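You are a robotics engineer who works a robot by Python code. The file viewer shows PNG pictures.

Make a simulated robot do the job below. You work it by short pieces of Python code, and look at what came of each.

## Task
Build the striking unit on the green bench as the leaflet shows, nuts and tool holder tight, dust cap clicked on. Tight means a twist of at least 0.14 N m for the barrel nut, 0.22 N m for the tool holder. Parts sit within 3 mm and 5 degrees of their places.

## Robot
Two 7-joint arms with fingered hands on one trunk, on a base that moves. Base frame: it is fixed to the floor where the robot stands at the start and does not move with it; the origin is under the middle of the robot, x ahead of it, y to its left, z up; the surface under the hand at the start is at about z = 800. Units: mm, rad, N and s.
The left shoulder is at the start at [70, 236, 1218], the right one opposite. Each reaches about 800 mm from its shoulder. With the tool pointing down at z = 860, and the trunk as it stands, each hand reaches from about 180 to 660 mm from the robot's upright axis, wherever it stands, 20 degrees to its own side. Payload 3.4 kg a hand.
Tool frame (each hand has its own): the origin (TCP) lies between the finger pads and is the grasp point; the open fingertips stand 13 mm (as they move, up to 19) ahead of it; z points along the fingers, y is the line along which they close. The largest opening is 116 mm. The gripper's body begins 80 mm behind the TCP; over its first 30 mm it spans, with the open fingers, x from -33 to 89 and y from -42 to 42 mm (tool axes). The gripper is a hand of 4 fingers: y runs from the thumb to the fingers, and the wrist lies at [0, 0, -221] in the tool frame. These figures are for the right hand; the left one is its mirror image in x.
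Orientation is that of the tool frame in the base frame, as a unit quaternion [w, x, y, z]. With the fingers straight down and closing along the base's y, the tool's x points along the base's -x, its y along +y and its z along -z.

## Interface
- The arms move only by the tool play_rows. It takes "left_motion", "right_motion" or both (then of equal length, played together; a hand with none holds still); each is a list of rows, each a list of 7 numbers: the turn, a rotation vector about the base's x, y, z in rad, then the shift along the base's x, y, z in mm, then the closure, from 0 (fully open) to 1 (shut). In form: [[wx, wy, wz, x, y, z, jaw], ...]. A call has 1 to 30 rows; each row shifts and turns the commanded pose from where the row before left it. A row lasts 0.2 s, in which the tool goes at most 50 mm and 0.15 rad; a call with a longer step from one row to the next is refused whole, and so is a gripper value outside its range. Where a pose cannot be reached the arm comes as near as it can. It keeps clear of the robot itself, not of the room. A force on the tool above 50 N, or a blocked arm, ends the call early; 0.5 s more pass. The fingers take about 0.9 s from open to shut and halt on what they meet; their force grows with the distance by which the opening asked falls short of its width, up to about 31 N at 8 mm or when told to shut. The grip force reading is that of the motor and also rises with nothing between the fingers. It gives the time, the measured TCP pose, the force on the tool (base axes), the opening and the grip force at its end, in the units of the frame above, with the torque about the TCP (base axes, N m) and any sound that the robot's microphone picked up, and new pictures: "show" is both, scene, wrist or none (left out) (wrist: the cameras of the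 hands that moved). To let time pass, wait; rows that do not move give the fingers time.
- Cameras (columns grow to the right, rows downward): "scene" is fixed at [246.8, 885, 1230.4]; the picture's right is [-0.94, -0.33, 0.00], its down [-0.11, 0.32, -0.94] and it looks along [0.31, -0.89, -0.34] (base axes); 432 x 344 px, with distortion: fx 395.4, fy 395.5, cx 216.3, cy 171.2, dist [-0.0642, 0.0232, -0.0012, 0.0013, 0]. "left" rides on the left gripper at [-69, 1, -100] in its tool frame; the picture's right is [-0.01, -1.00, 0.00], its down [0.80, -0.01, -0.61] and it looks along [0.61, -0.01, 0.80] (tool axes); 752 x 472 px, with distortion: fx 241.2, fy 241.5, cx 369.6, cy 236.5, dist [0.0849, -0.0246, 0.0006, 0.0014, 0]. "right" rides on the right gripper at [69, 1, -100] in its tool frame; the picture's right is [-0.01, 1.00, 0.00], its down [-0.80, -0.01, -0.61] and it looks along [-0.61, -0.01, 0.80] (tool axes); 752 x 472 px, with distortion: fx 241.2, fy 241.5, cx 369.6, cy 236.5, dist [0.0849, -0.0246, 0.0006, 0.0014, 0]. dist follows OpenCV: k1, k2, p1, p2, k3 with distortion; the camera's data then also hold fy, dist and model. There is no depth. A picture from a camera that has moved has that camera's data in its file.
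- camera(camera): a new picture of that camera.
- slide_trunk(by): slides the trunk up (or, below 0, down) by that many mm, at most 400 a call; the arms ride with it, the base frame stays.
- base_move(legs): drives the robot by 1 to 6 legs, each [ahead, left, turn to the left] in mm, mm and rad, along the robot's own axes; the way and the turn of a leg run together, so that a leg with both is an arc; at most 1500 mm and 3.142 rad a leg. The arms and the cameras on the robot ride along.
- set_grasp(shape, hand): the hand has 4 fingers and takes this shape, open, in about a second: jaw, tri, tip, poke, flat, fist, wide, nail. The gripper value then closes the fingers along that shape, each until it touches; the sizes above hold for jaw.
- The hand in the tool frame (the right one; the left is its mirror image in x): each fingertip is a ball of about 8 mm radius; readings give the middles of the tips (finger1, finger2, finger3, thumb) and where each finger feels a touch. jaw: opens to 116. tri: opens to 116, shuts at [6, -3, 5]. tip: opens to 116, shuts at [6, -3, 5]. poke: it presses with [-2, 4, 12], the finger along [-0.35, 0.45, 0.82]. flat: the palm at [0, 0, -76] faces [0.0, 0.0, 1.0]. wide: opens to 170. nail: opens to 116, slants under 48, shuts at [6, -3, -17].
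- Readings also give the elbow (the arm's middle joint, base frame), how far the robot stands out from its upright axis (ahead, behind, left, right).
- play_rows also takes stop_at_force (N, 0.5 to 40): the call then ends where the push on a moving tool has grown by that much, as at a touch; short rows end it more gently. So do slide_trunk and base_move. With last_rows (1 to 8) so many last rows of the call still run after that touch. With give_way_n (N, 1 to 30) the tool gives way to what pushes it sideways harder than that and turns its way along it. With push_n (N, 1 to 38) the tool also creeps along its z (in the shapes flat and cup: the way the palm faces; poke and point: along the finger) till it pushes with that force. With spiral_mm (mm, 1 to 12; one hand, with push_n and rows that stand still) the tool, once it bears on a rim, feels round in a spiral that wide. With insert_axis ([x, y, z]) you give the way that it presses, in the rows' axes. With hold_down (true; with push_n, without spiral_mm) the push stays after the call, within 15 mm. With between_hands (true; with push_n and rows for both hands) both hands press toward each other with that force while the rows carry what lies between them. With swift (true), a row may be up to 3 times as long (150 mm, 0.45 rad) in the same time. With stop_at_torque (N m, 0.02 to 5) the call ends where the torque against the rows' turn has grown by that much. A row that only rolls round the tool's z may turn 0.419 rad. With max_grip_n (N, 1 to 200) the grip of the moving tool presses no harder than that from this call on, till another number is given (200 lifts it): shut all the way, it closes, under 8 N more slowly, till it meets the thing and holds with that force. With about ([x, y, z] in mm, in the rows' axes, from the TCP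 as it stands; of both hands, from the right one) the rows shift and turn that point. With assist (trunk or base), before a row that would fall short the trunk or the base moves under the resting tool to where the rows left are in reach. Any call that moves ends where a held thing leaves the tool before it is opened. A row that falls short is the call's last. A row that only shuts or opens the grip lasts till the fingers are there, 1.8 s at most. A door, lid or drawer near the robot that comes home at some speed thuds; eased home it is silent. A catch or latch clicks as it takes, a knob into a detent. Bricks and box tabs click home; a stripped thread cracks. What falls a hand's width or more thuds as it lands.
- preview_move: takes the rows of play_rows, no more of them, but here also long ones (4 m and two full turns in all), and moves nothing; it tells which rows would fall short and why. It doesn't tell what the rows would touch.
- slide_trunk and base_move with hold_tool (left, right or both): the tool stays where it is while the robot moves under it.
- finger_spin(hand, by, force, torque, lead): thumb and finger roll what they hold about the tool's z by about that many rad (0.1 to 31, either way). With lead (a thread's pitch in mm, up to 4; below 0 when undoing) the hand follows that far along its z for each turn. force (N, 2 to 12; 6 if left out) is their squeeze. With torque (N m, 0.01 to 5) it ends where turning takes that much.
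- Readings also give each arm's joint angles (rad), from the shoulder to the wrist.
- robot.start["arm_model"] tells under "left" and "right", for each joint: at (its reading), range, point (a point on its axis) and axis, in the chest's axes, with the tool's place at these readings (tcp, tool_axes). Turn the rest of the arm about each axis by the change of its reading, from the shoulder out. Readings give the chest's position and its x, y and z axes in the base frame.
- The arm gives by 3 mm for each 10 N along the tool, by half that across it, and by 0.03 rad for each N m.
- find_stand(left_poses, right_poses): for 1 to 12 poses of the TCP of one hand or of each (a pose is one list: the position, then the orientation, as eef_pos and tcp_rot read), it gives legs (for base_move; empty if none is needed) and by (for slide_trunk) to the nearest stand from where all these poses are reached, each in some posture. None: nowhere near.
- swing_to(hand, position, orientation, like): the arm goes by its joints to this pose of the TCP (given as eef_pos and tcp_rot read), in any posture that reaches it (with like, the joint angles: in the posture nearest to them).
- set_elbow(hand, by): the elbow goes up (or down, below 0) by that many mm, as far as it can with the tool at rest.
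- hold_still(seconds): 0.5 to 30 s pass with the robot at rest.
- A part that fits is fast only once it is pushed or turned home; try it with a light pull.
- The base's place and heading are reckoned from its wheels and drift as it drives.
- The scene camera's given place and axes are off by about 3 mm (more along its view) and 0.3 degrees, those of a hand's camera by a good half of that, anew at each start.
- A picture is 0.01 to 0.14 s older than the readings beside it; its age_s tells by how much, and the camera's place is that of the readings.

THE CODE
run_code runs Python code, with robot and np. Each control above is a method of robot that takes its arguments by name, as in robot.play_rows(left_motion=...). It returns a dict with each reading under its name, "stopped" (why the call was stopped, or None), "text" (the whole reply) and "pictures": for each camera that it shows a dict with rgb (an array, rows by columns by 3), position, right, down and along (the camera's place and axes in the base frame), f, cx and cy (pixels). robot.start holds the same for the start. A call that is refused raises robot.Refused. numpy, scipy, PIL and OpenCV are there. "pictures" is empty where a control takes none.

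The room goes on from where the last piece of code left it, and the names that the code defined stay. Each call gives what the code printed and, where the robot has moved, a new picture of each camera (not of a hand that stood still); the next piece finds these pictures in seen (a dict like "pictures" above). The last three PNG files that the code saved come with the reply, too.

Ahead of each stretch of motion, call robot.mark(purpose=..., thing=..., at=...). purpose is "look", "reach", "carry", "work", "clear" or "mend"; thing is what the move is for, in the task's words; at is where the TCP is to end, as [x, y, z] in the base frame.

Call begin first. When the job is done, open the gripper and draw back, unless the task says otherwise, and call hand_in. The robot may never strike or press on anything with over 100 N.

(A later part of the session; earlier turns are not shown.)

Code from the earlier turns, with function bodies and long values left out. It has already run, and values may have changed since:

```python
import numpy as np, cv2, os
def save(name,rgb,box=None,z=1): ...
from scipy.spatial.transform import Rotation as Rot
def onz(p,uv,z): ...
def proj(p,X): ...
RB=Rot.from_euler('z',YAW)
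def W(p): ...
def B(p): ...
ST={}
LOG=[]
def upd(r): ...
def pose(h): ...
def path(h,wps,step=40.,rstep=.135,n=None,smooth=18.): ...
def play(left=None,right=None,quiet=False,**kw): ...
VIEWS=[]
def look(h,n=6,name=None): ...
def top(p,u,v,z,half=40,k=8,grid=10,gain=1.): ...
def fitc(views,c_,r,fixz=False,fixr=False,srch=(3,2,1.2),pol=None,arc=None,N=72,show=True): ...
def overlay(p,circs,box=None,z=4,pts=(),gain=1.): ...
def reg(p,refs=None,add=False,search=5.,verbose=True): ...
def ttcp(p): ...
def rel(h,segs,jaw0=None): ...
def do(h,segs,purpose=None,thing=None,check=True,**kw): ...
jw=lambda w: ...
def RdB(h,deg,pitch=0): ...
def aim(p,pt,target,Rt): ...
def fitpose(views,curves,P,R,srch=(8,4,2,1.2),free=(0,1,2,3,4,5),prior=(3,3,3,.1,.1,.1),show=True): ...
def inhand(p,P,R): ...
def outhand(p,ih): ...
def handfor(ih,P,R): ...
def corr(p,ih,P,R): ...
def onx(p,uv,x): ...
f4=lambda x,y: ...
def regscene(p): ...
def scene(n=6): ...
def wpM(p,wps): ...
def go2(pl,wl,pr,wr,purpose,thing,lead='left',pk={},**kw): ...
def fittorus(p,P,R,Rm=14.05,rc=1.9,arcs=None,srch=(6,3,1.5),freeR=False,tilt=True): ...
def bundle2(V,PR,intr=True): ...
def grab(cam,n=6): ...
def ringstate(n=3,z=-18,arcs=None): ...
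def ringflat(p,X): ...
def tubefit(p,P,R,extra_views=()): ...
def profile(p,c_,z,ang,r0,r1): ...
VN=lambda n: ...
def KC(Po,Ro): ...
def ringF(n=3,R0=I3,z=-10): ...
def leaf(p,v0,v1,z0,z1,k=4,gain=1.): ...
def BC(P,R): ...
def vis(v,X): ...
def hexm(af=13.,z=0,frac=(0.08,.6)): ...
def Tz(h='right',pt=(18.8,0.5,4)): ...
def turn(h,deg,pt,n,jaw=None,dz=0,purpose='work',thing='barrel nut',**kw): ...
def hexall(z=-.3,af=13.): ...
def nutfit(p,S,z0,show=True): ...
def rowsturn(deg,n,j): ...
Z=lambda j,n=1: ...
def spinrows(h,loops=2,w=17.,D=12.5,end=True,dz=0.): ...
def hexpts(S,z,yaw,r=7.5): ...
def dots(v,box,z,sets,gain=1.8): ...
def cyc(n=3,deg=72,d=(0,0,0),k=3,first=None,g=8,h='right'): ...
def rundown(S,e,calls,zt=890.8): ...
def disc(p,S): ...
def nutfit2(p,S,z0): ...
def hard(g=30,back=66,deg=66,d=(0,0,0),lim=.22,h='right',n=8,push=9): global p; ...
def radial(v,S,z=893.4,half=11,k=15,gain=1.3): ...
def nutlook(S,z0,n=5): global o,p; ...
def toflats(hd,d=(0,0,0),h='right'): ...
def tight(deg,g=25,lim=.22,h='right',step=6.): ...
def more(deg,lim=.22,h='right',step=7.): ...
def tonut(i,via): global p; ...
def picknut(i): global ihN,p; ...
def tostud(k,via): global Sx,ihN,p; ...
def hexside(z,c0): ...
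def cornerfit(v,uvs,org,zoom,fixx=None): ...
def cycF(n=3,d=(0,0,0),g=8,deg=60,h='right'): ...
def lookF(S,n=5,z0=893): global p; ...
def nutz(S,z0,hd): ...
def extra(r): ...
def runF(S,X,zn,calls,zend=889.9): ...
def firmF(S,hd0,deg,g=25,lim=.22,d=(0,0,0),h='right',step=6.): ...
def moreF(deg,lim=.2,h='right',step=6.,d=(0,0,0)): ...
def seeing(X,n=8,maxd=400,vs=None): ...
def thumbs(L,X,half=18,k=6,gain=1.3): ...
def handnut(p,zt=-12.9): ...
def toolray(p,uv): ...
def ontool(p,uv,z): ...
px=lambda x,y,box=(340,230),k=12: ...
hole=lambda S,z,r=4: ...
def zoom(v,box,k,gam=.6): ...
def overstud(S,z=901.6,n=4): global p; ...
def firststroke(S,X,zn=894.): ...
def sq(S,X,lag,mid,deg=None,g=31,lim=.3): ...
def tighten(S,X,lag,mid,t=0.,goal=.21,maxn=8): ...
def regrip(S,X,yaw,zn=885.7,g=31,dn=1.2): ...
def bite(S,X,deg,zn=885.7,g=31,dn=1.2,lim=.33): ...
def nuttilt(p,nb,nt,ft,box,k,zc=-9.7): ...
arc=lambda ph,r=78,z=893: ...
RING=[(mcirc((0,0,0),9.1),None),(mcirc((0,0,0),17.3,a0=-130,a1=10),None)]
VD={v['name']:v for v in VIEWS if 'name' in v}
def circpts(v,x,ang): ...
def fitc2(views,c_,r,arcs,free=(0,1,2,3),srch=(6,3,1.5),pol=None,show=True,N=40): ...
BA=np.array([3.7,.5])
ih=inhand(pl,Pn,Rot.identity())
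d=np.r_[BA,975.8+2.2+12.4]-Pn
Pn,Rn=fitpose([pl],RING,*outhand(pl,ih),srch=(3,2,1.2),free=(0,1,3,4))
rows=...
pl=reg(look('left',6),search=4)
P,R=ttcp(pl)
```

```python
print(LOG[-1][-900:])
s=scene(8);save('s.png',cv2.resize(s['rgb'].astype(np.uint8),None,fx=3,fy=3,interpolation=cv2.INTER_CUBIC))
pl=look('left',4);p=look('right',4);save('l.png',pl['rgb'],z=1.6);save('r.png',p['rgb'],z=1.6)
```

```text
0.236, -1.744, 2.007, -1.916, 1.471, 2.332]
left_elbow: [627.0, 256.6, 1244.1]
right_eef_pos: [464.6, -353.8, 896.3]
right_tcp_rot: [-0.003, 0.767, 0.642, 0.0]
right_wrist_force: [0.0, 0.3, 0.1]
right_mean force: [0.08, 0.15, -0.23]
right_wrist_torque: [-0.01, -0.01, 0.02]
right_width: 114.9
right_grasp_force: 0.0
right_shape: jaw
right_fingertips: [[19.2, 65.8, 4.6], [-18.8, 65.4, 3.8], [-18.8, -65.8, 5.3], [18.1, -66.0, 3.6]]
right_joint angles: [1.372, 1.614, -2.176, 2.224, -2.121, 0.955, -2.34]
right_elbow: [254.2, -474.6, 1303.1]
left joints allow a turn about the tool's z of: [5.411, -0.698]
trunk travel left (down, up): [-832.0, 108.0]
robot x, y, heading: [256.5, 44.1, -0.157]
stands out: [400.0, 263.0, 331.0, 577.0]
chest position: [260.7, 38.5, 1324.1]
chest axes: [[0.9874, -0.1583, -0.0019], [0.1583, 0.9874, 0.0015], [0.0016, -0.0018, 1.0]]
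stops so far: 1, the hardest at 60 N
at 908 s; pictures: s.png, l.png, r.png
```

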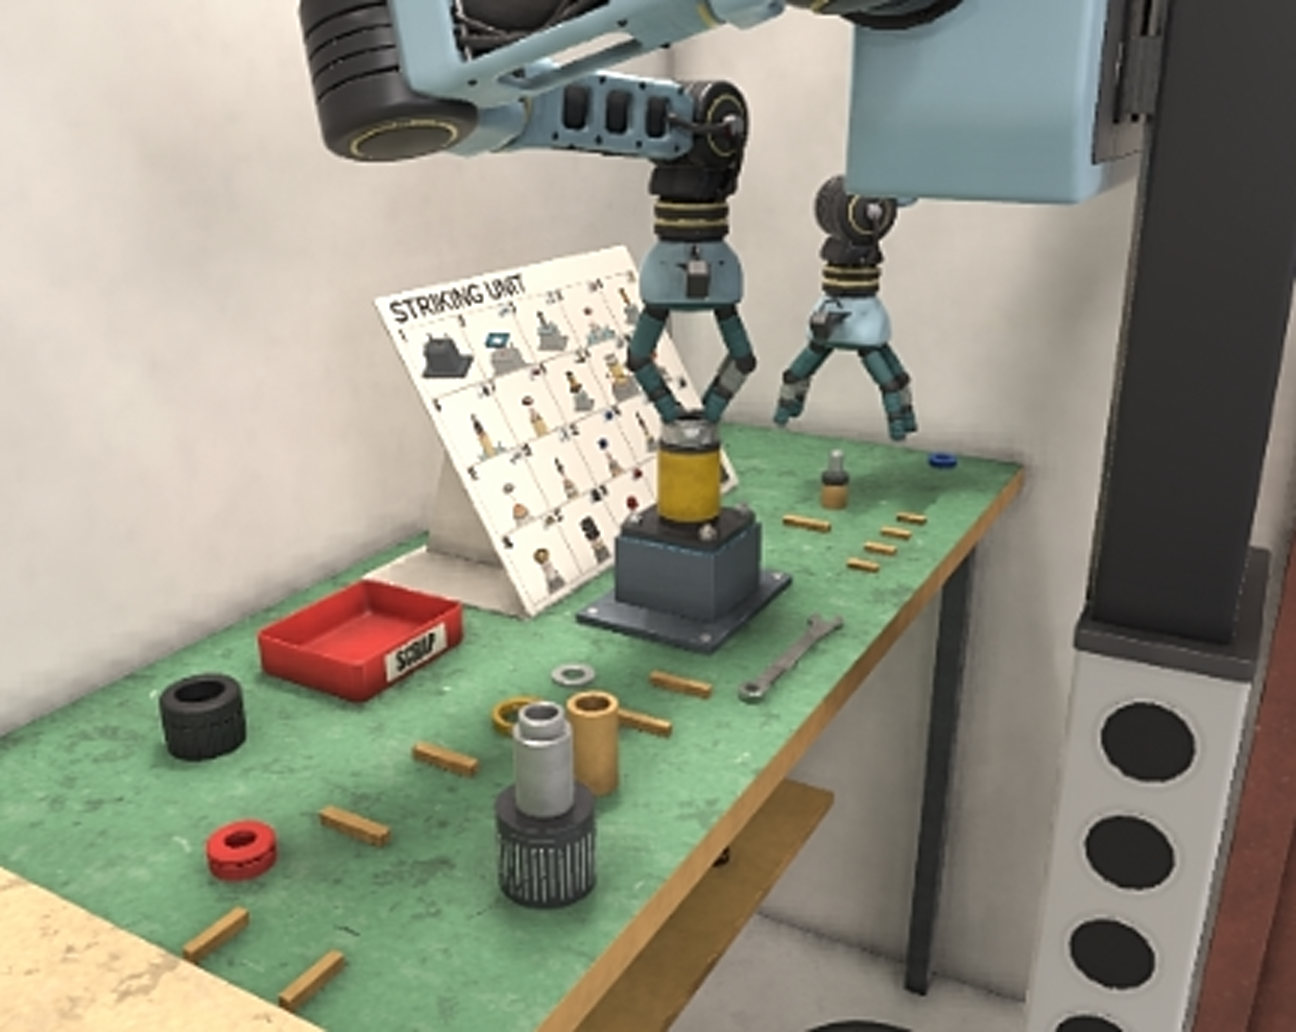

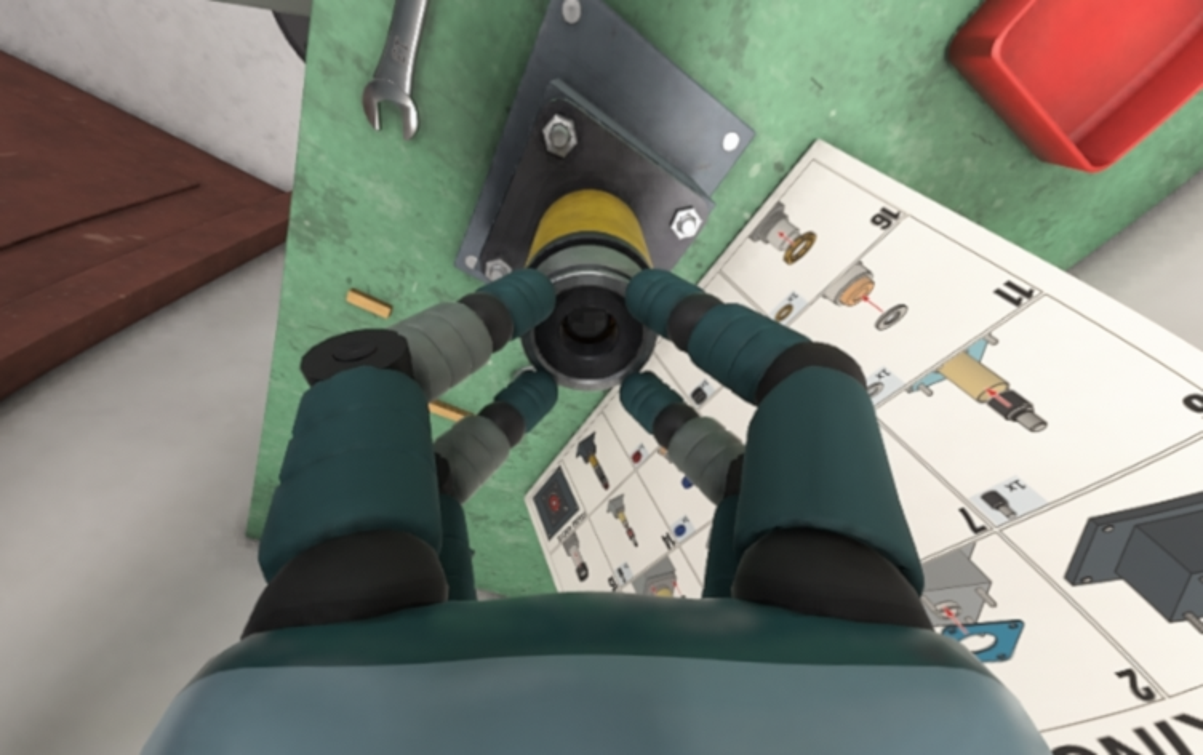

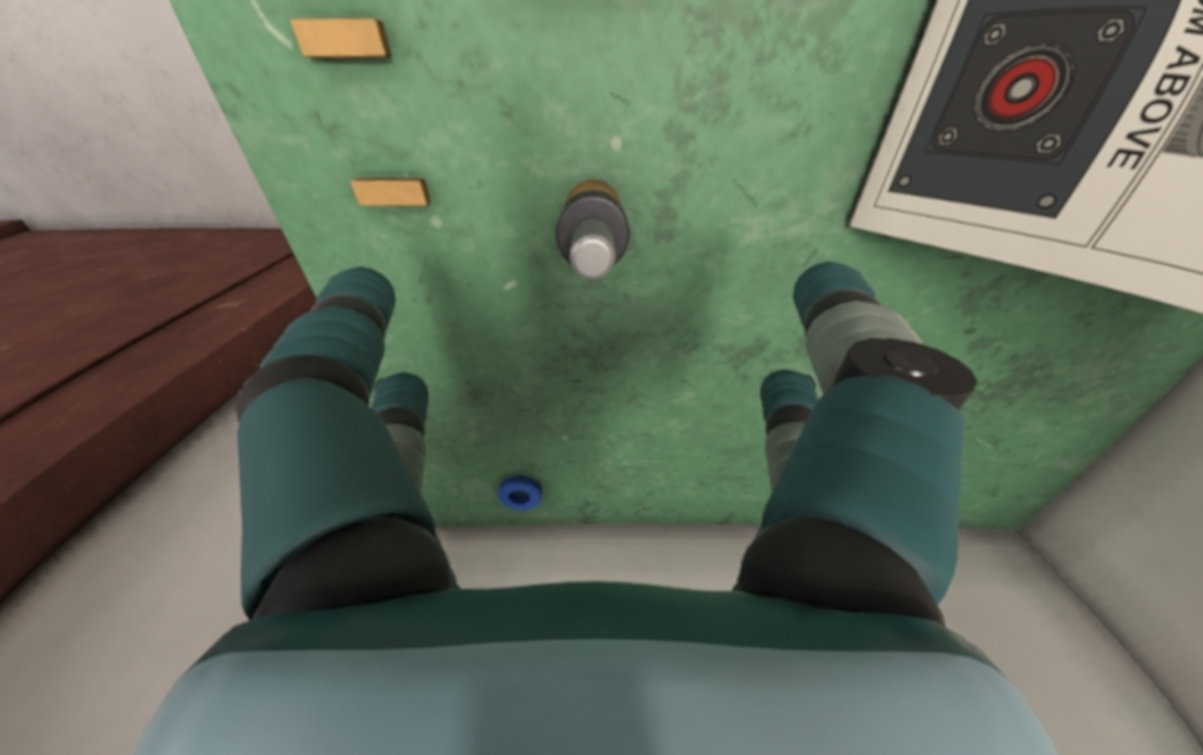

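```python
print(LOG[-1][:900])
r=upd(robot.hold_still(seconds=1.0));extra(r);print(ST['clock'],{k:v for k,v in r.items() if 'sound' in k or 'hear' in k})
s2=scene(8)
prev=seen['scene']['rgb'] if 'scene' in seen else None
print(list(seen.keys()))
save('s.png',s2['rgb'],box=(170,60,330,230),z=7)
a=s2['rgb'].astype(float);om=(a[...,0]>150)&(a[...,0]-a[...,1]>55)&(a[...,1]-a[...,2]>35)
n,lab,st,cen=cv2.connectedComponentsWithStats(om.astype(np.uint8));print([(cen[i].round().tolist(),int(st[i,4])) for i in range(1,n)])
```

```text
clock: 903.5
left_eef_pos: [537.9, -32.2, 984.5]
left_tcp_rot: [0.0, 0.823, -0.569, 0.0]
left_wrist_force: [0.1, -1.7, 0.4]
left_mean force: [0.0, -0.08, 2.89]
left_wrist_torque: [-0.06, -0.03, 0.03]
left_width: 20.6
left_grasp_force: 0.1
left_shape: jaw
left_fingertips: [[-18.7, 17.9, 3.9], [19.1, 19.5, 4.7], [19.6, -18.5, 5.7], [-19.7, -17.7, 5.5]]
left_joint angles: [1.297, 0.236, -1.744, 2.007, -1.916, 1.471, 2.332]
left_elbow: [627.0, 256.6, 1244.1]
right_eef_pos: [464.6, -353.8, 896.3]
right_tcp_rot: [-0.003, 0.767, 0.642, 0.0]
right_wrist_force: [0.0, 0.3, 0.1]
right_mean force: [0.08, 0.15, -0.23]
right_wrist_torque: [-0.01, -0.01, 0.02]
right_width: 114.9
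right_grasp_force: 0.0
right_shape: jaw
right_fingertips: [[19.2, 65.8, 4.6], [-18.8, 65.4, 3.8], [-18.8, -65.8, 5.3], [18.1, -66.0, 3.6]]
right_joint angles: [1.372, 1.614, -2.176, 2.224, -2.121, 0.955, -2.34]
right_elbow: [25
911.5 {}
['scene', 'right', 'left']
[]
at 912 s; pictures: scene, s.png
```

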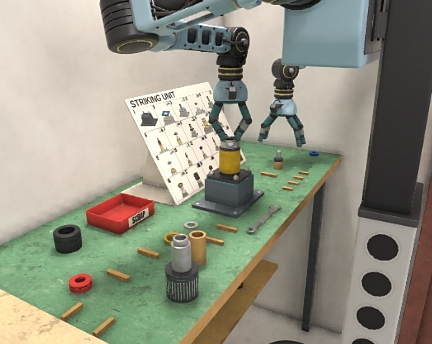

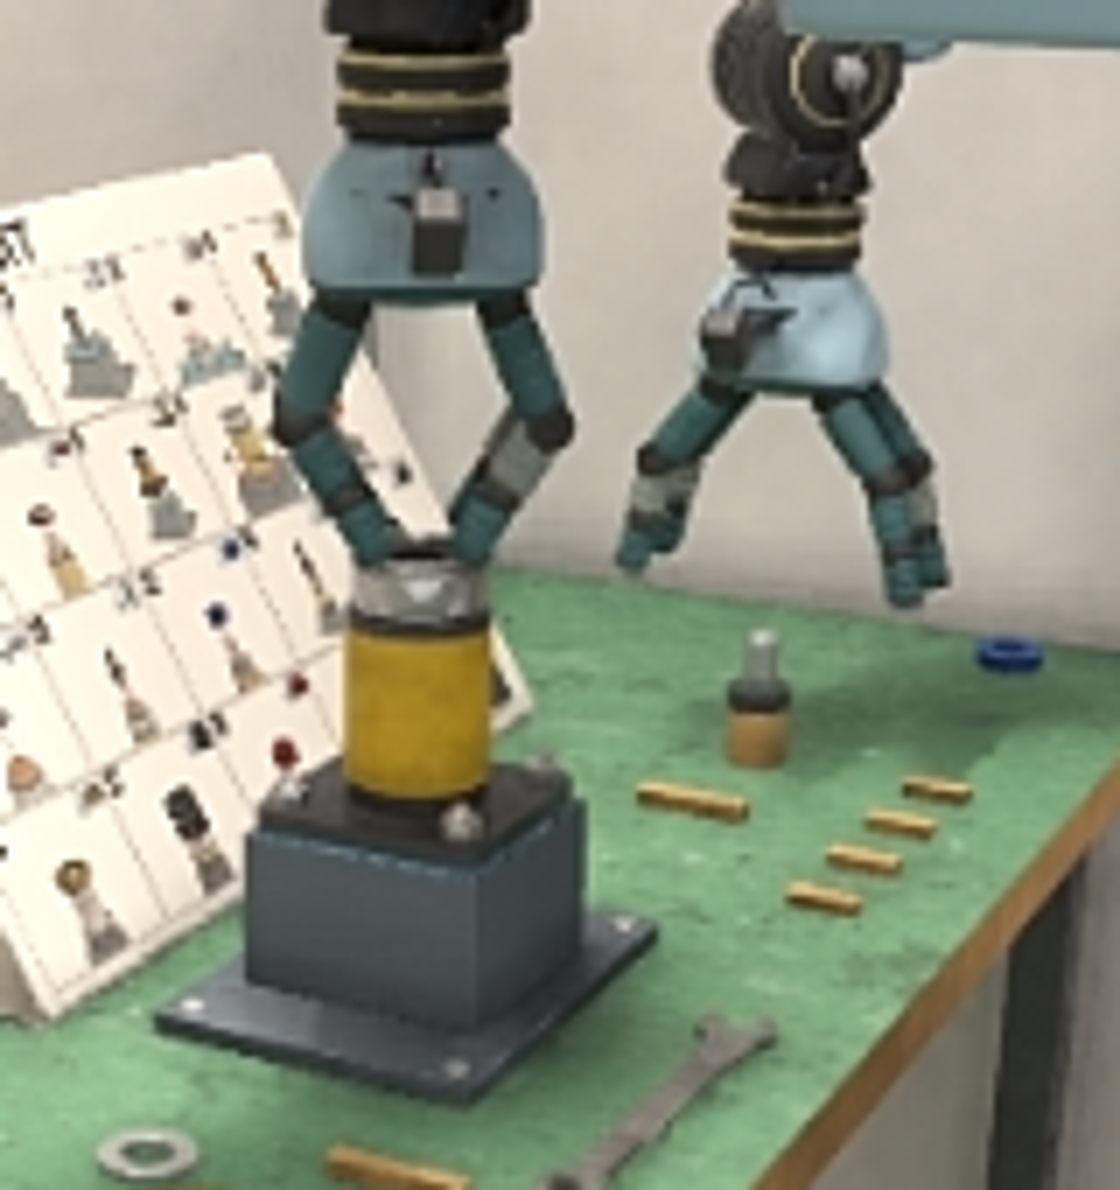

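```python
r=do('left',[((0,0,10),None,jw(30),2),((25,-15,45),None,0.,4)],'mend','orange ring')
pl=reg(look('left',5),search=6);save('l.png',pl['rgb'],z=1.6)
def findorange(v):
    a=v['rgb'].astype(float);om=(a[...,0]>70)&(a[...,0]>1.55*a[...,1])&(a[...,1]>1.35*a[...,2])
    n,lab,st,cen=cv2.connectedComponentsWithStats(om.astype(np.uint8));return [(cen[i].round().tolist(),int(st[i,4])) for i in range(1,n) if st[i,4]>=3]
print(findorange(pl),findorange(VIEWS[253]))
```

```text
left B [  26.27  -15.31 1039.6 ] head -60.2 z [0.0, 0.0, -1.0] w 115.7 g 0.1 F [-0.62  0.71  0.  ] T [-0.01, -0.002, 0.01] 
   q [1.379, 0.197, -1.618, 1.946, -1.78, 1.56, 2.274] elbow [  51.44  290.71 1271.8 ] t 916.4 stop: None
left262 reg n 668 corr [ 1.73 -0.15 -1.01] [ 0.32  1.07 -0.71] med 0.27
[([373.0, 190.0], 275), ([442.0, 296.0], 4), ([373.0, 356.0], 23)] [([372.0, 183.0], 2215)]
at 916 s; pictures: scene, left, l.png
```

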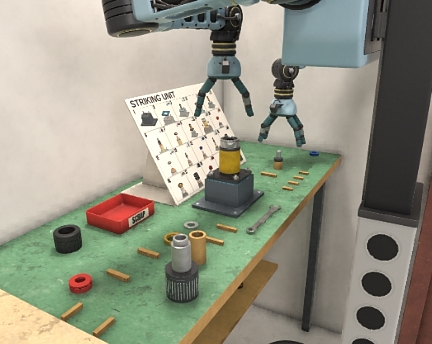

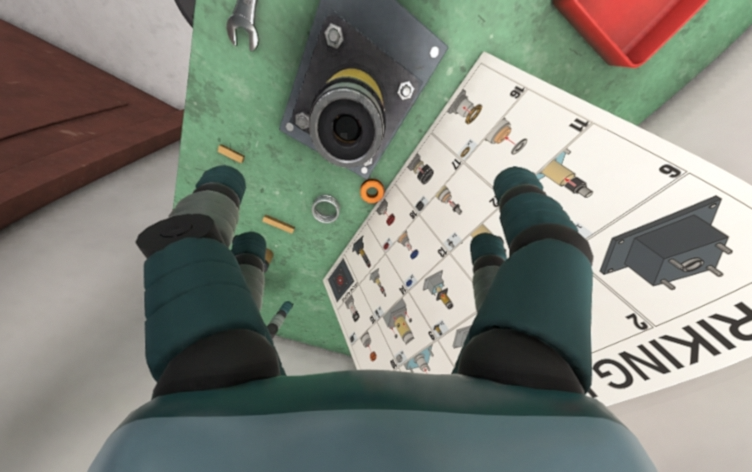

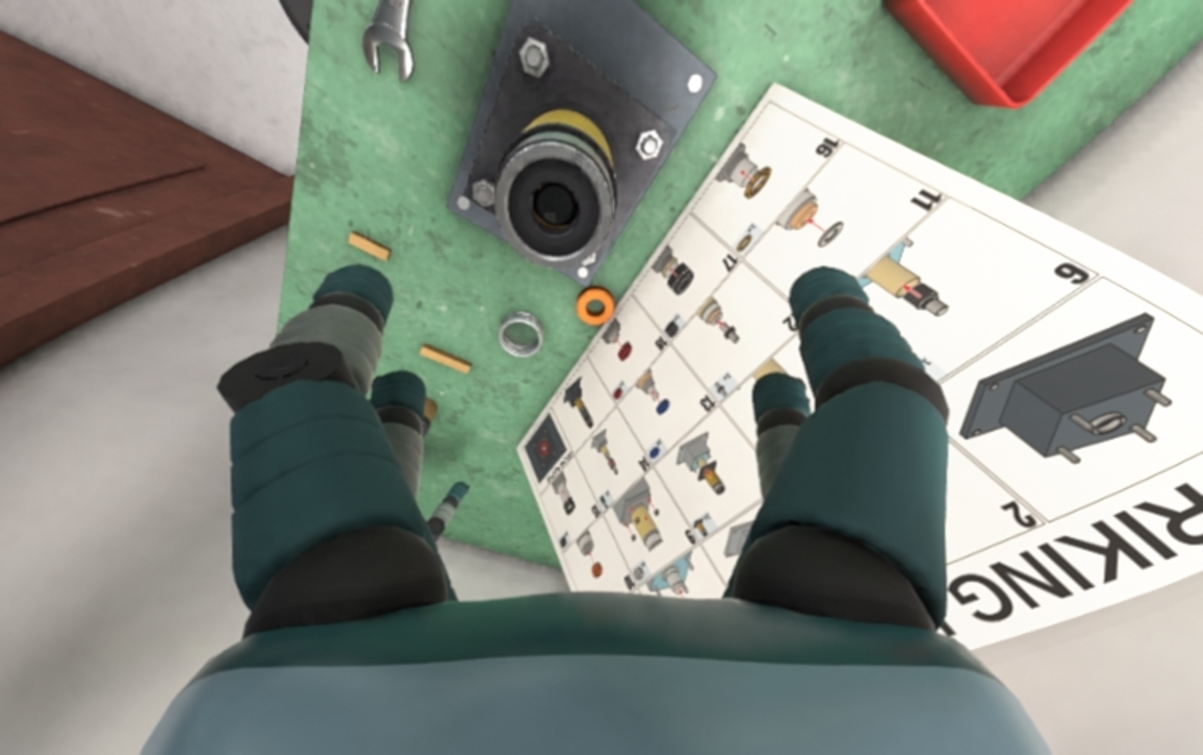

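```python
pl=reg(look('left',8),search=3)
X=B(onz(pl,np.array([372.,191.]),815.4));print(X)
x=fitc([pl],X,17.6,srch=(2,1.5,1.2),fixz=True,fixr=True,arc=(0,100));x=fitc([pl],x[:3],9.1,srch=(1.5,1.2),fixz=True,fixr=True)
save('a.png',np.hstack([top(pl,70,-110,803,half=70,k=4.3,grid=20),top(pl,70,-110,815.4,half=70,k=4.3,grid=20)]))
L=seeing(np.r_[x[0],x[1],803],6,maxd=420,vs=VIEWS[:256]);print([l[:3] for l in L])
save('b.png',np.hstack([top(VD['right190'],70,-110,803,half=70,k=4.3,grid=20),top(VD['left256'],70,-110,803,half=70,k=4.3,grid=20)]))
```

```text
left263 reg n 671 corr [ 1.76 -0.13 -1.01] [ 0.29  1.14 -0.78] med 0.28
[ 83.33 -94.78 815.4 ]
c [ 84.05 -96.64 815.4 ] dia 35.20 n 72 med 0.25
c [ 83.87 -96.63 815.4 ] dia 18.20 n 72 med 0.10
[(140, 'right160', [51, 86]), (140, 'right161', [52, 87]), (141, 'right159', [53, 86]), (144, 'right158', [64, 85]), (145, 'right162', [65, 86]), (156, 'right157', [107, 73])]
at 916 s; pictures: a.png, b.png
```

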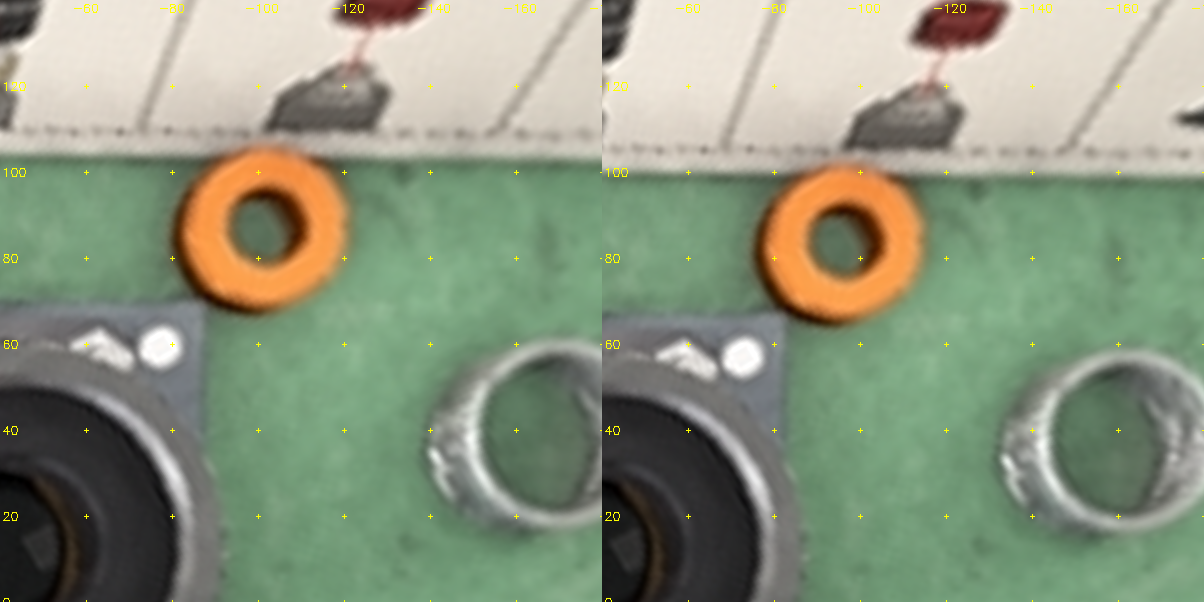

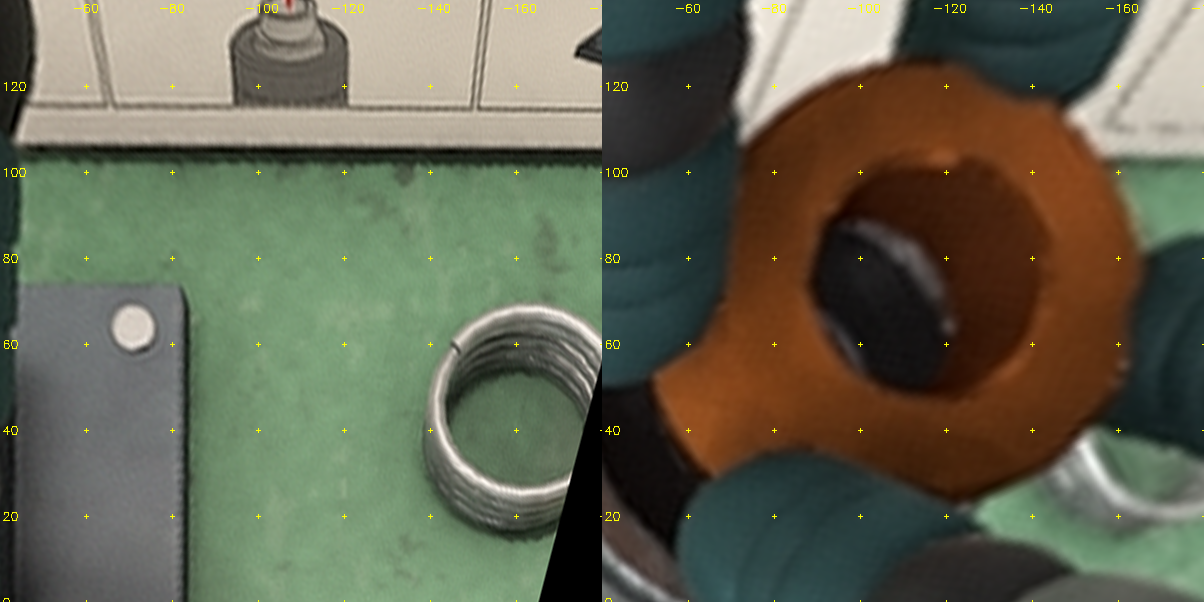

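```python
OR=np.array([83.9,-96.6,815.4])
v=VD['right190'];v2=[q for q in VIEWS if q.get('name')=='right183'] 
L=seeing(np.r_[49,-45,873],12,maxd=260);print([l[:3] for l in L])
save('a.png',thumbs(L[:10],(49,-45,873.5),half=20,k=6,gain=1.8))
RP=RdB('left',15,-14);FL=np.array([19,0,5.]);Pg=np.r_[OR[:2],811.7]-RP.apply(FL);print(Pg)
P0,R0_=pose('left');rows=[[*map(float,((RB*RP)*R0_.inv()).as_rotvec()),*map(float,W(Pg)-P0),.6]]
print(robot.preview_move(left_motion=rows)['text'])
```

```text
[(129, 'right177', [357, 227]), (130, 'right179', [364, 229]), (130, 'right181', [357, 231]), (130, 'right182', [363, 227]), (130, 'right184', [359, 229]), (130, 'right185', [359, 229]), (131, 'right176', [358, 227]), (131, 'right178', [355, 230]), (131, 'right180', [355, 232]), (132, 'right172', [357, 229]), (132, 'right173', [358, 227]), (132, 'right174', [358, 230])]
[  67.26 -101.06  821.15]
left hand would fall short: row 1 (row 1: the arm would meet the robot's body; short by 5.0 mm and 0.017 rad; the last pose is in reach with the trunk moved by -100.0 mm; with assist the robot looks for a place from which the rows are in reach)
left fingertips at the last pose, as now bent (base frame): [[575.0, -212.0, 821.0], [612.0, -208.0, 812.0], [598.0, -78.0, 812.0], [561.0, -80.0, 823.0]]
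at 916 s; pictures: scene, a.png
```

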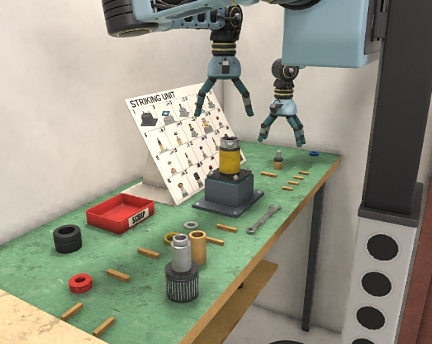

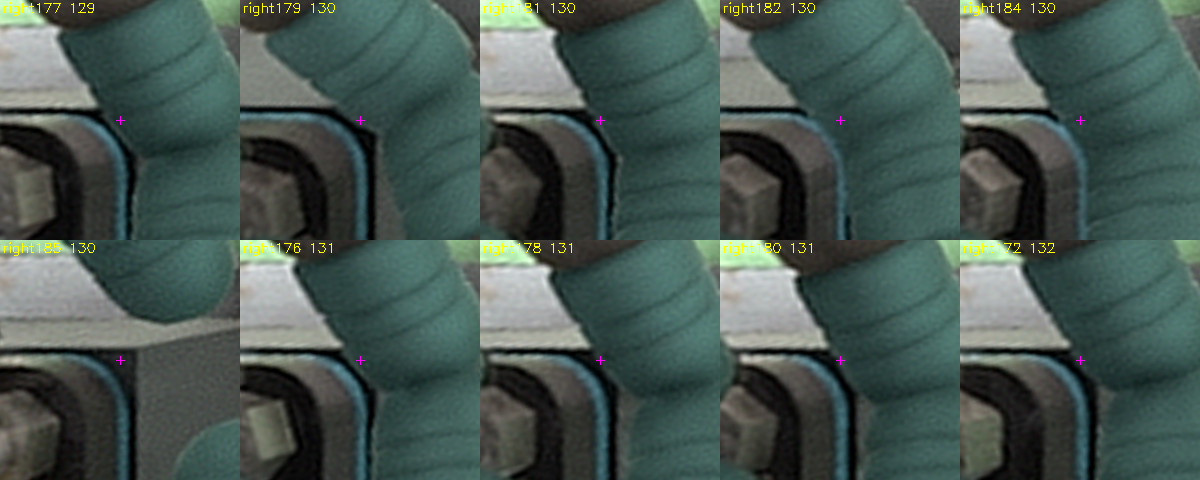

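```python
def fingerplane(v,xp,k=6):
    P,R=ttcp(v);yy,zz=np.meshgrid(np.arange(-80,80,1/k),np.arange(-75,25,1/k))
    X=P+R.apply(np.stack([np.full_like(yy,xp),yy,zz],-1).reshape(-1,3));uv=proj(v,W(X)).reshape(yy.shape+(2,)).astype(np.float32)
    im=np.ascontiguousarray(np.clip(1.4*cv2.remap(v['rgb'].astype(np.float32),uv[...,0],uv[...,1],cv2.INTER_CUBIC),0,255).astype(np.uint8))
    for y in range(-70,80,10):
        for z in range(-70,25,10): cv2.drawMarker(im,(int((y+80)*k),int((z+75)*k)),(255,255,0),0,5,1)
        cv2.putText(im,str(y),(int((y+80)*k)-10,12),0,.4,(255,255,0),1)
    for z in range(-70,25,10): cv2.putText(im,str(z),(2,int((z+75)*k)+4),0,.4,(255,255,0),1)
    return im
print(VIEWS[254]['name'],VIEWS[254]['w'],VIEWS[253]['w'])
save('a.png',np.vstack([fingerplane(VIEWS[254],-19),fingerplane(VIEWS[253],-19)]))
print(robot.start['arm_model']['right'])
```

```text
left254 35.4 54.2
{'at': [-0.12217, 2.48814, 0.53582, 2.10068, -0.63897, 1.34373, 2.31047], 'range': [[-1.15192, 2.96706], [-0.40143, 2.56563], [-2.56563, 2.56563], [0.03491, 2.51327], [-2.86234, 2.86234], [-2.00713, 2.00713], [-3.00197, 3.00197]], 'point': [[67.2, -168.7, 0.3], [67.2, -235.6, 0.3], [75.0, -285.5, 65.0], [118.7, -390.2, 221.9], [204.0, -335.6, 222.8], [352.7, -200.0, 177.1], [352.9, -199.9, 122.1]], 'axis': [[0.0, -1.0, 0.0004], [-0.9928, 0.0, 0.1196], [0.095, -0.6077, 0.7885], [-0.4444, 0.6829, 0.5798], [0.7206, 0.657, -0.2216], [-0.6741, 0.7387, -0.0021], [0.0041, 0.0009, -1.0]], 'slides': [False, False, False, False, False, False, False], 'tcp': [353.6, -199.8, -44.3], 'tool_axes': [[-1.0, 0.0, -0.0041], [0.0, 1.0, 0.0009], [0.0041, 0.0009, -1.0]]}
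at 916 s; pictures: a.png
```

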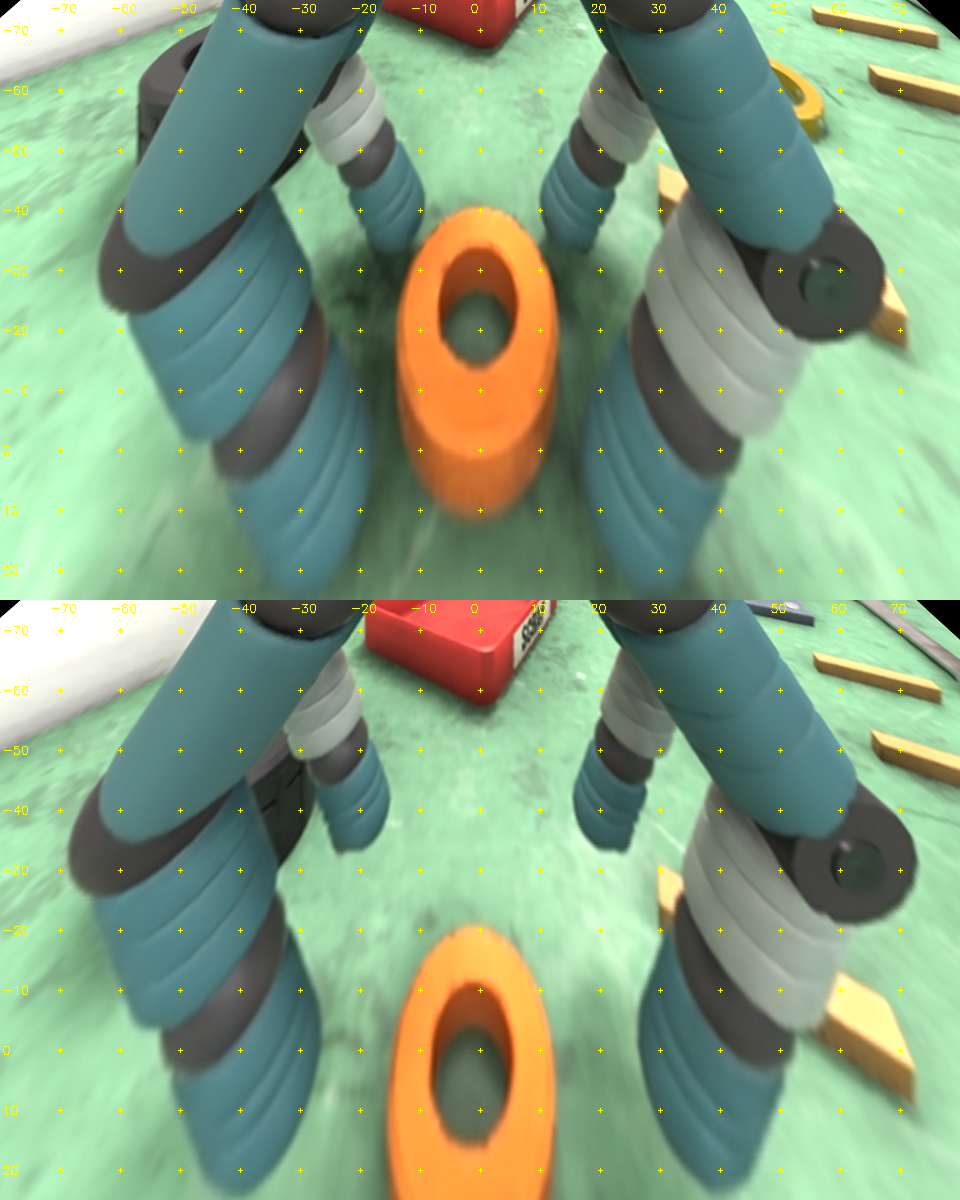

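```python
def handsph(w):
    yt=w/2+7.8;yk=46.5+(w-35)*.21;zk=-42-(w-35)*.15;out=[]
    for x in(19,-19):
        for s in(1,-1):
            ch=[((x,s*yt,5),7.8),((x,s*yk,zk),10.5),((x,s*25,-76),11)]
            for (a,ra),(b,rb) in zip(ch[:-1],ch[1:]):
                for t in np.linspace(0,1,8): out.append((*(np.array(a)*(1-t)+np.array(b)*t),ra*(1-t)+rb*t))
    for x in(-21,21):
        for y in(-30,0,30):
            for z in(-90,-115): out.append((x,y,z,13))
    out+=[(0,0,-170,38),(0,0,-221,42),(72,0,-103,20)]
    return np.array(out,float)
def sdbox(X,lo,hi):
    d=np.maximum(np.array(lo)-X,X-np.array(hi));return np.linalg.norm(np.maximum(d,0),axis=1)+np.minimum(d.max(1),0)
def sdcyl(X,c,r,z1):
    d=np.c_[np.hypot(X[:,0]-c[0],X[:,1]-c[1])-r,X[:,2]-z1];return np.linalg.norm(np.maximum(d,0),axis=1)+np.minimum(d.max(1),0)
def clearance(Pt,Rt,w):
    H=handsph(w);X=Pt+Rt.apply(H[:,:3]);r=H[:,3]
    return dict(block=(sdbox(X,(-43.5,-47.5,700),(51,48,882))-r).min(),plate=(sdbox(X,(-62,-84,700),(67.7,84,811.5))-r).min(),leaf=((101+.56*(X[:,2]-804)-X[:,0])*np.cos(np.arctan(.56))-r).min(),spring=(sdcyl(X,(35.4,-160.8),20.5,823)-r).min(),barrel=(sdcyl(X,(4,0),27.5,976)-r).min())
FR=np.array([-19,0,5.]);res=[]
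for hd in range(0,30,2):
    for pt in range(-26,-8,2):
        for sh in(0,1.5):
            Rt=RdB('right',hd,pt);e=np.array([np.sin(np.radians(hd)),-np.cos(np.radians(hd)),0])
            Pt=np.r_[OR[:2],811.8]+sh*e-Rt.apply(FR);c=clearance(Pt,Rt,42);res.append((min(c.values()),hd,pt,sh,{k:round(v,1) for k,v in c.items()}))
res.sort(key=lambda t:-t[0])
for r_ in res[:14]: print(r_)
```

```text
(np.float64(5.950485694763021), 0, -26, 1.5, {'block': np.float64(6.0), 'plate': np.float64(8.4), 'leaf': np.float64(8.5), 'spring': np.float64(9.4), 'barrel': np.float64(45.2)})
(np.float64(5.453577738701794), 2, -26, 1.5, {'block': np.float64(5.5), 'plate': np.float64(7.5), 'leaf': np.float64(8.2), 'spring': np.float64(8.8), 'barrel': np.float64(44.5)})
(np.float64(4.925961739301433), 0, -26, 0, {'block': np.float64(4.9), 'plate': np.float64(8.4), 'leaf': np.float64(8.5), 'spring': np.float64(10.7), 'barrel': np.float64(44.2)})
(np.float64(4.873761685944764), 0, -24, 1.5, {'block': np.float64(4.9), 'plate': np.float64(8.0), 'leaf': np.float64(10.9), 'spring': np.float64(8.8), 'barrel': np.float64(43.8)})
(np.float64(4.815689223333475), 4, -26, 1.5, {'block': np.float64(4.8), 'plate': np.float64(6.5), 'leaf': np.float64(7.3), 'spring': np.float64(8.3), 'barrel': np.float64(43.6)})
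(np.float64(4.490909388098167), 2, -26, 0, {'block': np.float64(4.5), 'plate': np.float64(7.4), 'leaf': np.float64(8.2), 'spring': np.float64(10.1), 'barrel': np.float64(43.5)})
(np.float64(4.199300003459429), 6, -26, 1.5, {'block': np.float64(4.2), 'plate': np.float64(5.5), 'leaf': np.float64(6.5), 'spring': np.float64(7.9), 'barrel': np.float64(42.8)})
(np.float64(4.1820984401200345), 2, -24, 1.5, {'block': np.float64(4.2), 'plate': np.float64(7.5), 'leaf': np.float64(10.0), 'spring': np.float64(8.2), 'barrel': np.float64(43.0)})
(np.float64(3.8792013673137635), 0, -24, 0, {'block': np.float64(3.9), 'plate': np.float64(8.0), 'leaf': np.float64(10.9), 'spring': np.float64(10.2), 'barrel': np.float64(42.9)})
(np.float64(3.79688386052341), 4, -26, 0, {'block': np.float64(3.8), 'plate': np.float64(6.4), 'leaf': np.float64(7.4), 'spring': np.float64(9.5), 'barrel': np.float64(42.6)})
(np.float64(3.582352408944306), 4, -24, 1.5, {'block': np.float64(3.6), 'plate': np.float64(6.5), 'leaf': np.float64(9.1), 'spring': np.float64(7.7), 'barrel': np.float64(42.1)})
(np.float64(3.556056147046153), 0, -22, 1.5, {'block': np.float64(3.6), 'plate': np.float64(6.7), 'leaf': np.float64(10.9), 'spring': np.float64(8.4), 'barrel': np.float64(42.3)})
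(np.float64(3.4036347779416545), 8, -26, 1.5, {'block': np.float64(3.4), 'plate': np.float64(4.6), 'leaf': np.float64(5.1), 'spring': np.float64(7.7), 'barrel': np.float64(42.0)})
(np.float64(3.236013349964386), 2, -24, 0, {'block': np.float64(3.2), 'plate': np.float64(7.4), 'leaf': np.float64(10.1), 'spring': np.float64(9.5), 'barrel': np.float64(42.0)})
at 916 s; pictures: none, as the robot has not moved
```

```python
p=reg(look('right',4),search=6);P,R=ttcp(p)
RG=RdB('right',3,-25);Pg=np.r_[OR[:2]+[0,-1.2],811.8]-RG.apply(FR);Ph=Pg+[-4,-8,30];print(Pg,clearance(Pg,RG,42),clearance(Ph,RG,42))
wps=[([-5,-295,910],RdB('right',200,0),jw(70)),([15,-240,912],RdB('right',120,-4),jw(42)),([45,-165,890],RdB('right',40,-15)),(Ph,RG)]
Pr,Rr=pose('right');off=B(Pr)-P;dR=(RB*R).inv()*Rr
rows=path('right',[(W(np.array(w[0])+off),RB*w[1]*dR)+tuple(w[2:]) for w in wps],step=30,rstep=.22,smooth=15);print(len(rows))
print(robot.preview_move(right_motion=rows)['text'])
```

```text
right264 reg n 684 corr [-0.18  3.01  0.51] [-2.   -0.41 -0.76] med 0.26
[ 68.81 -98.59 824.36] {'block': np.float64(4.247374244690729), 'plate': np.float64(6.895786881397458), 'leaf': np.float64(9.455093385283355), 'spring': np.float64(8.44368062699904), 'barrel': np.float64(43.04187981236194)} {'block': np.float64(9.770977153635833), 'plate': np.float64(24.33136094817375), 'leaf': np.float64(27.60321851703754), 'spring': np.float64(27.670780434348917), 'barrel': np.float64(45.37712683733456)}
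23
every row is in reach
right fingertips at the last pose, as now bent (base frame): [[570.0, -83.0, 858.0], [604.0, -87.0, 842.0], [590.0, -218.0, 841.0], [556.0, -214.0, 857.0]]
at 916 s; pictures: scene
```

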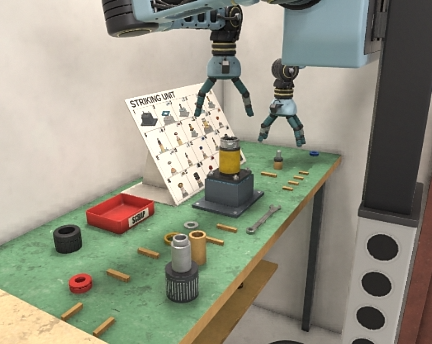

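```python
robot.mark(purpose='mend',thing='orange ring',at=W(Ph).tolist())
r=play(right=rows,swift=True)
p=reg(look('right',6),search=8);P,R=ttcp(p);print(P,'pair',P+R.apply(FR),clearance(P,R,ST['right_width']))
x=fitc([p],OR,9.1,srch=(3,2,1.2),fixz=True)
save('a.png',overlay(p,[(*x[:3],9.1),(*x[:3],17.6)],(290,170,460,300),6))
```

```text
right B [  61.88 -108.53  851.7 ] head 2.8 z [-0.426, -0.021, -0.905] w 43.3 g 0.1 F [0.05 0.31 0.1 ] T [-0.011, 0.008, 0.01] 
   q [1.007, 0.539, -1.67, 1.445, -1.672, 1.414, 2.449] elbow [  -6.88 -324.54 1192.3 ] t 921.6 stop: None
right265 reg n 319 corr [ 0.32 -0.53  1.84] [ 0.1 -1.   1.4] med 0.26
[  64.65 -106.67  853.67] pair [  79.68 -105.91  841.04] {'block': np.float64(9.259686837110454), 'plate': np.float64(23.489789176012344), 'leaf': np.float64(27.035093600925634), 'spring': np.float64(26.990944884928222), 'barrel': np.float64(45.278350379217684)}
c [ 83.68 -96.84 815.4 ] dia 18.31 n 72 med 0.23
box (290, 170, 460, 300) z 6
at 922 s; pictures: scene, right, a.png
```

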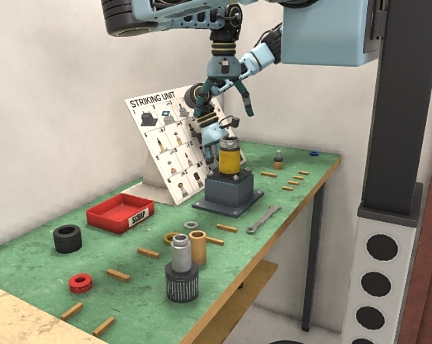

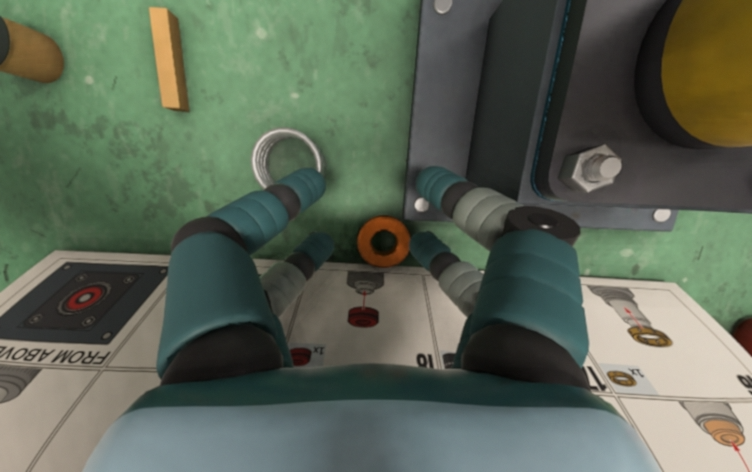

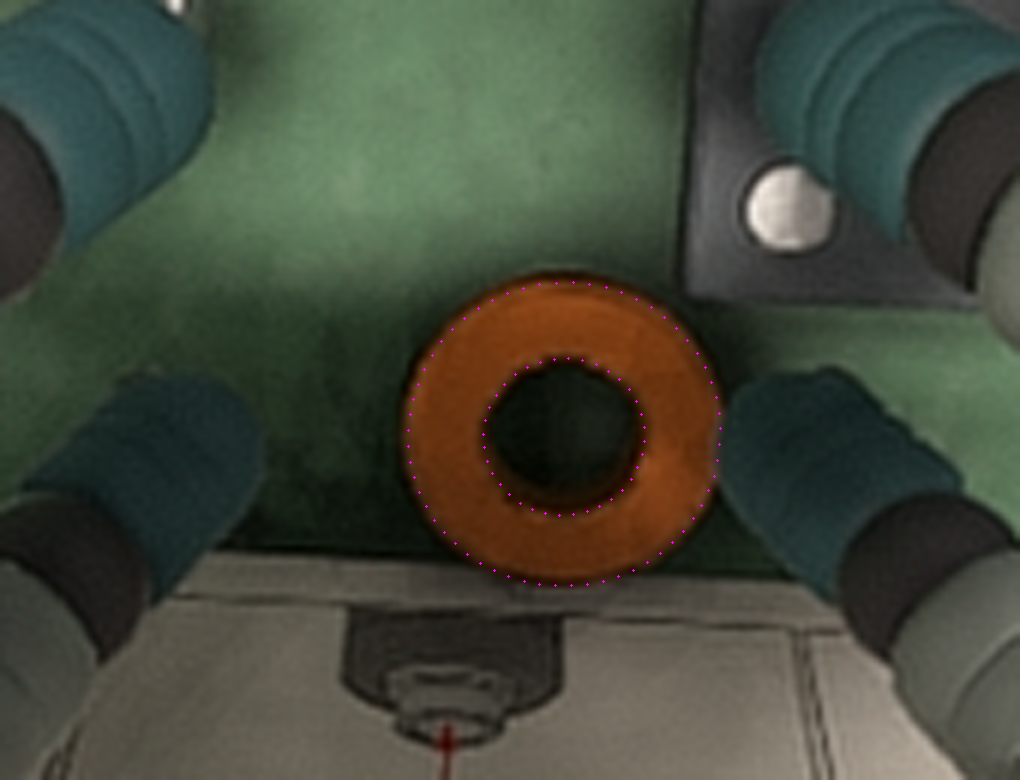

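```python
OR[:2]=[83.75,-96.75]
d,w=aim(p,FR,[OR[0],OR[1]-1,812.6],RG);print(d)
r=do('right',[((d[0],d[1],-14),w,None,3),((0,0,d[2]+14),None,None,3),((0,0,0),None,None,1)],'mend','orange ring',stop_at_force=6)
p=reg(look('right',6),search=4);P,R=ttcp(p);X=P+R.apply(FR);print('pair',X,clearance(P,R,ST['right_width']),ST['right_fingertips'])
x=fitc([p],OR,9.1,srch=(3,2,1.2),fixz=True)
save('a.png',overlay(p,[(*x[:3],9.1),(*x[:3],17.6)],(290,170,460,300),6,gain=1.5))
```

```text
[  4.01   8.13 -28.5 ]
right B [ 66.62 -98.95 823.5 ] head 3.0 z [-0.422, -0.019, -0.906] w 43.3 g 0.1 F [-0.46 -0.28 -0.2 ] T [0.002, -0.01, -0.02] 
   q [0.965, 0.464, -1.681, 1.319, -1.689, 1.365, 2.4] elbow [  -7.64 -305.42 1175.7 ] t 923.6 stop: None
right266 reg n 230 corr [-0.64 -0.29  1.44] [-0.2   0.18  2.28] med 0.26
pair [ 83.84 -97.24 812.88] {'block': np.float64(3.71164101484732), 'plate': np.float64(6.88920820706242), 'leaf': np.float64(10.121990497032868), 'spring': np.float64(8.595363883842158), 'barrel': np.float64(42.613909332301944)} [[18.9, 28.1, 5.3], [-18.9, 29.0, 2.7], [-18.7, -29.2, 5.3], [19.4, -28.9, 3.8]]
c [ 83.87 -96.96 815.4 ] dia 18.12 n 71 med 0.29
box (290, 170, 460, 300) z 6
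at 924 s; pictures: scene, right, a.png
```

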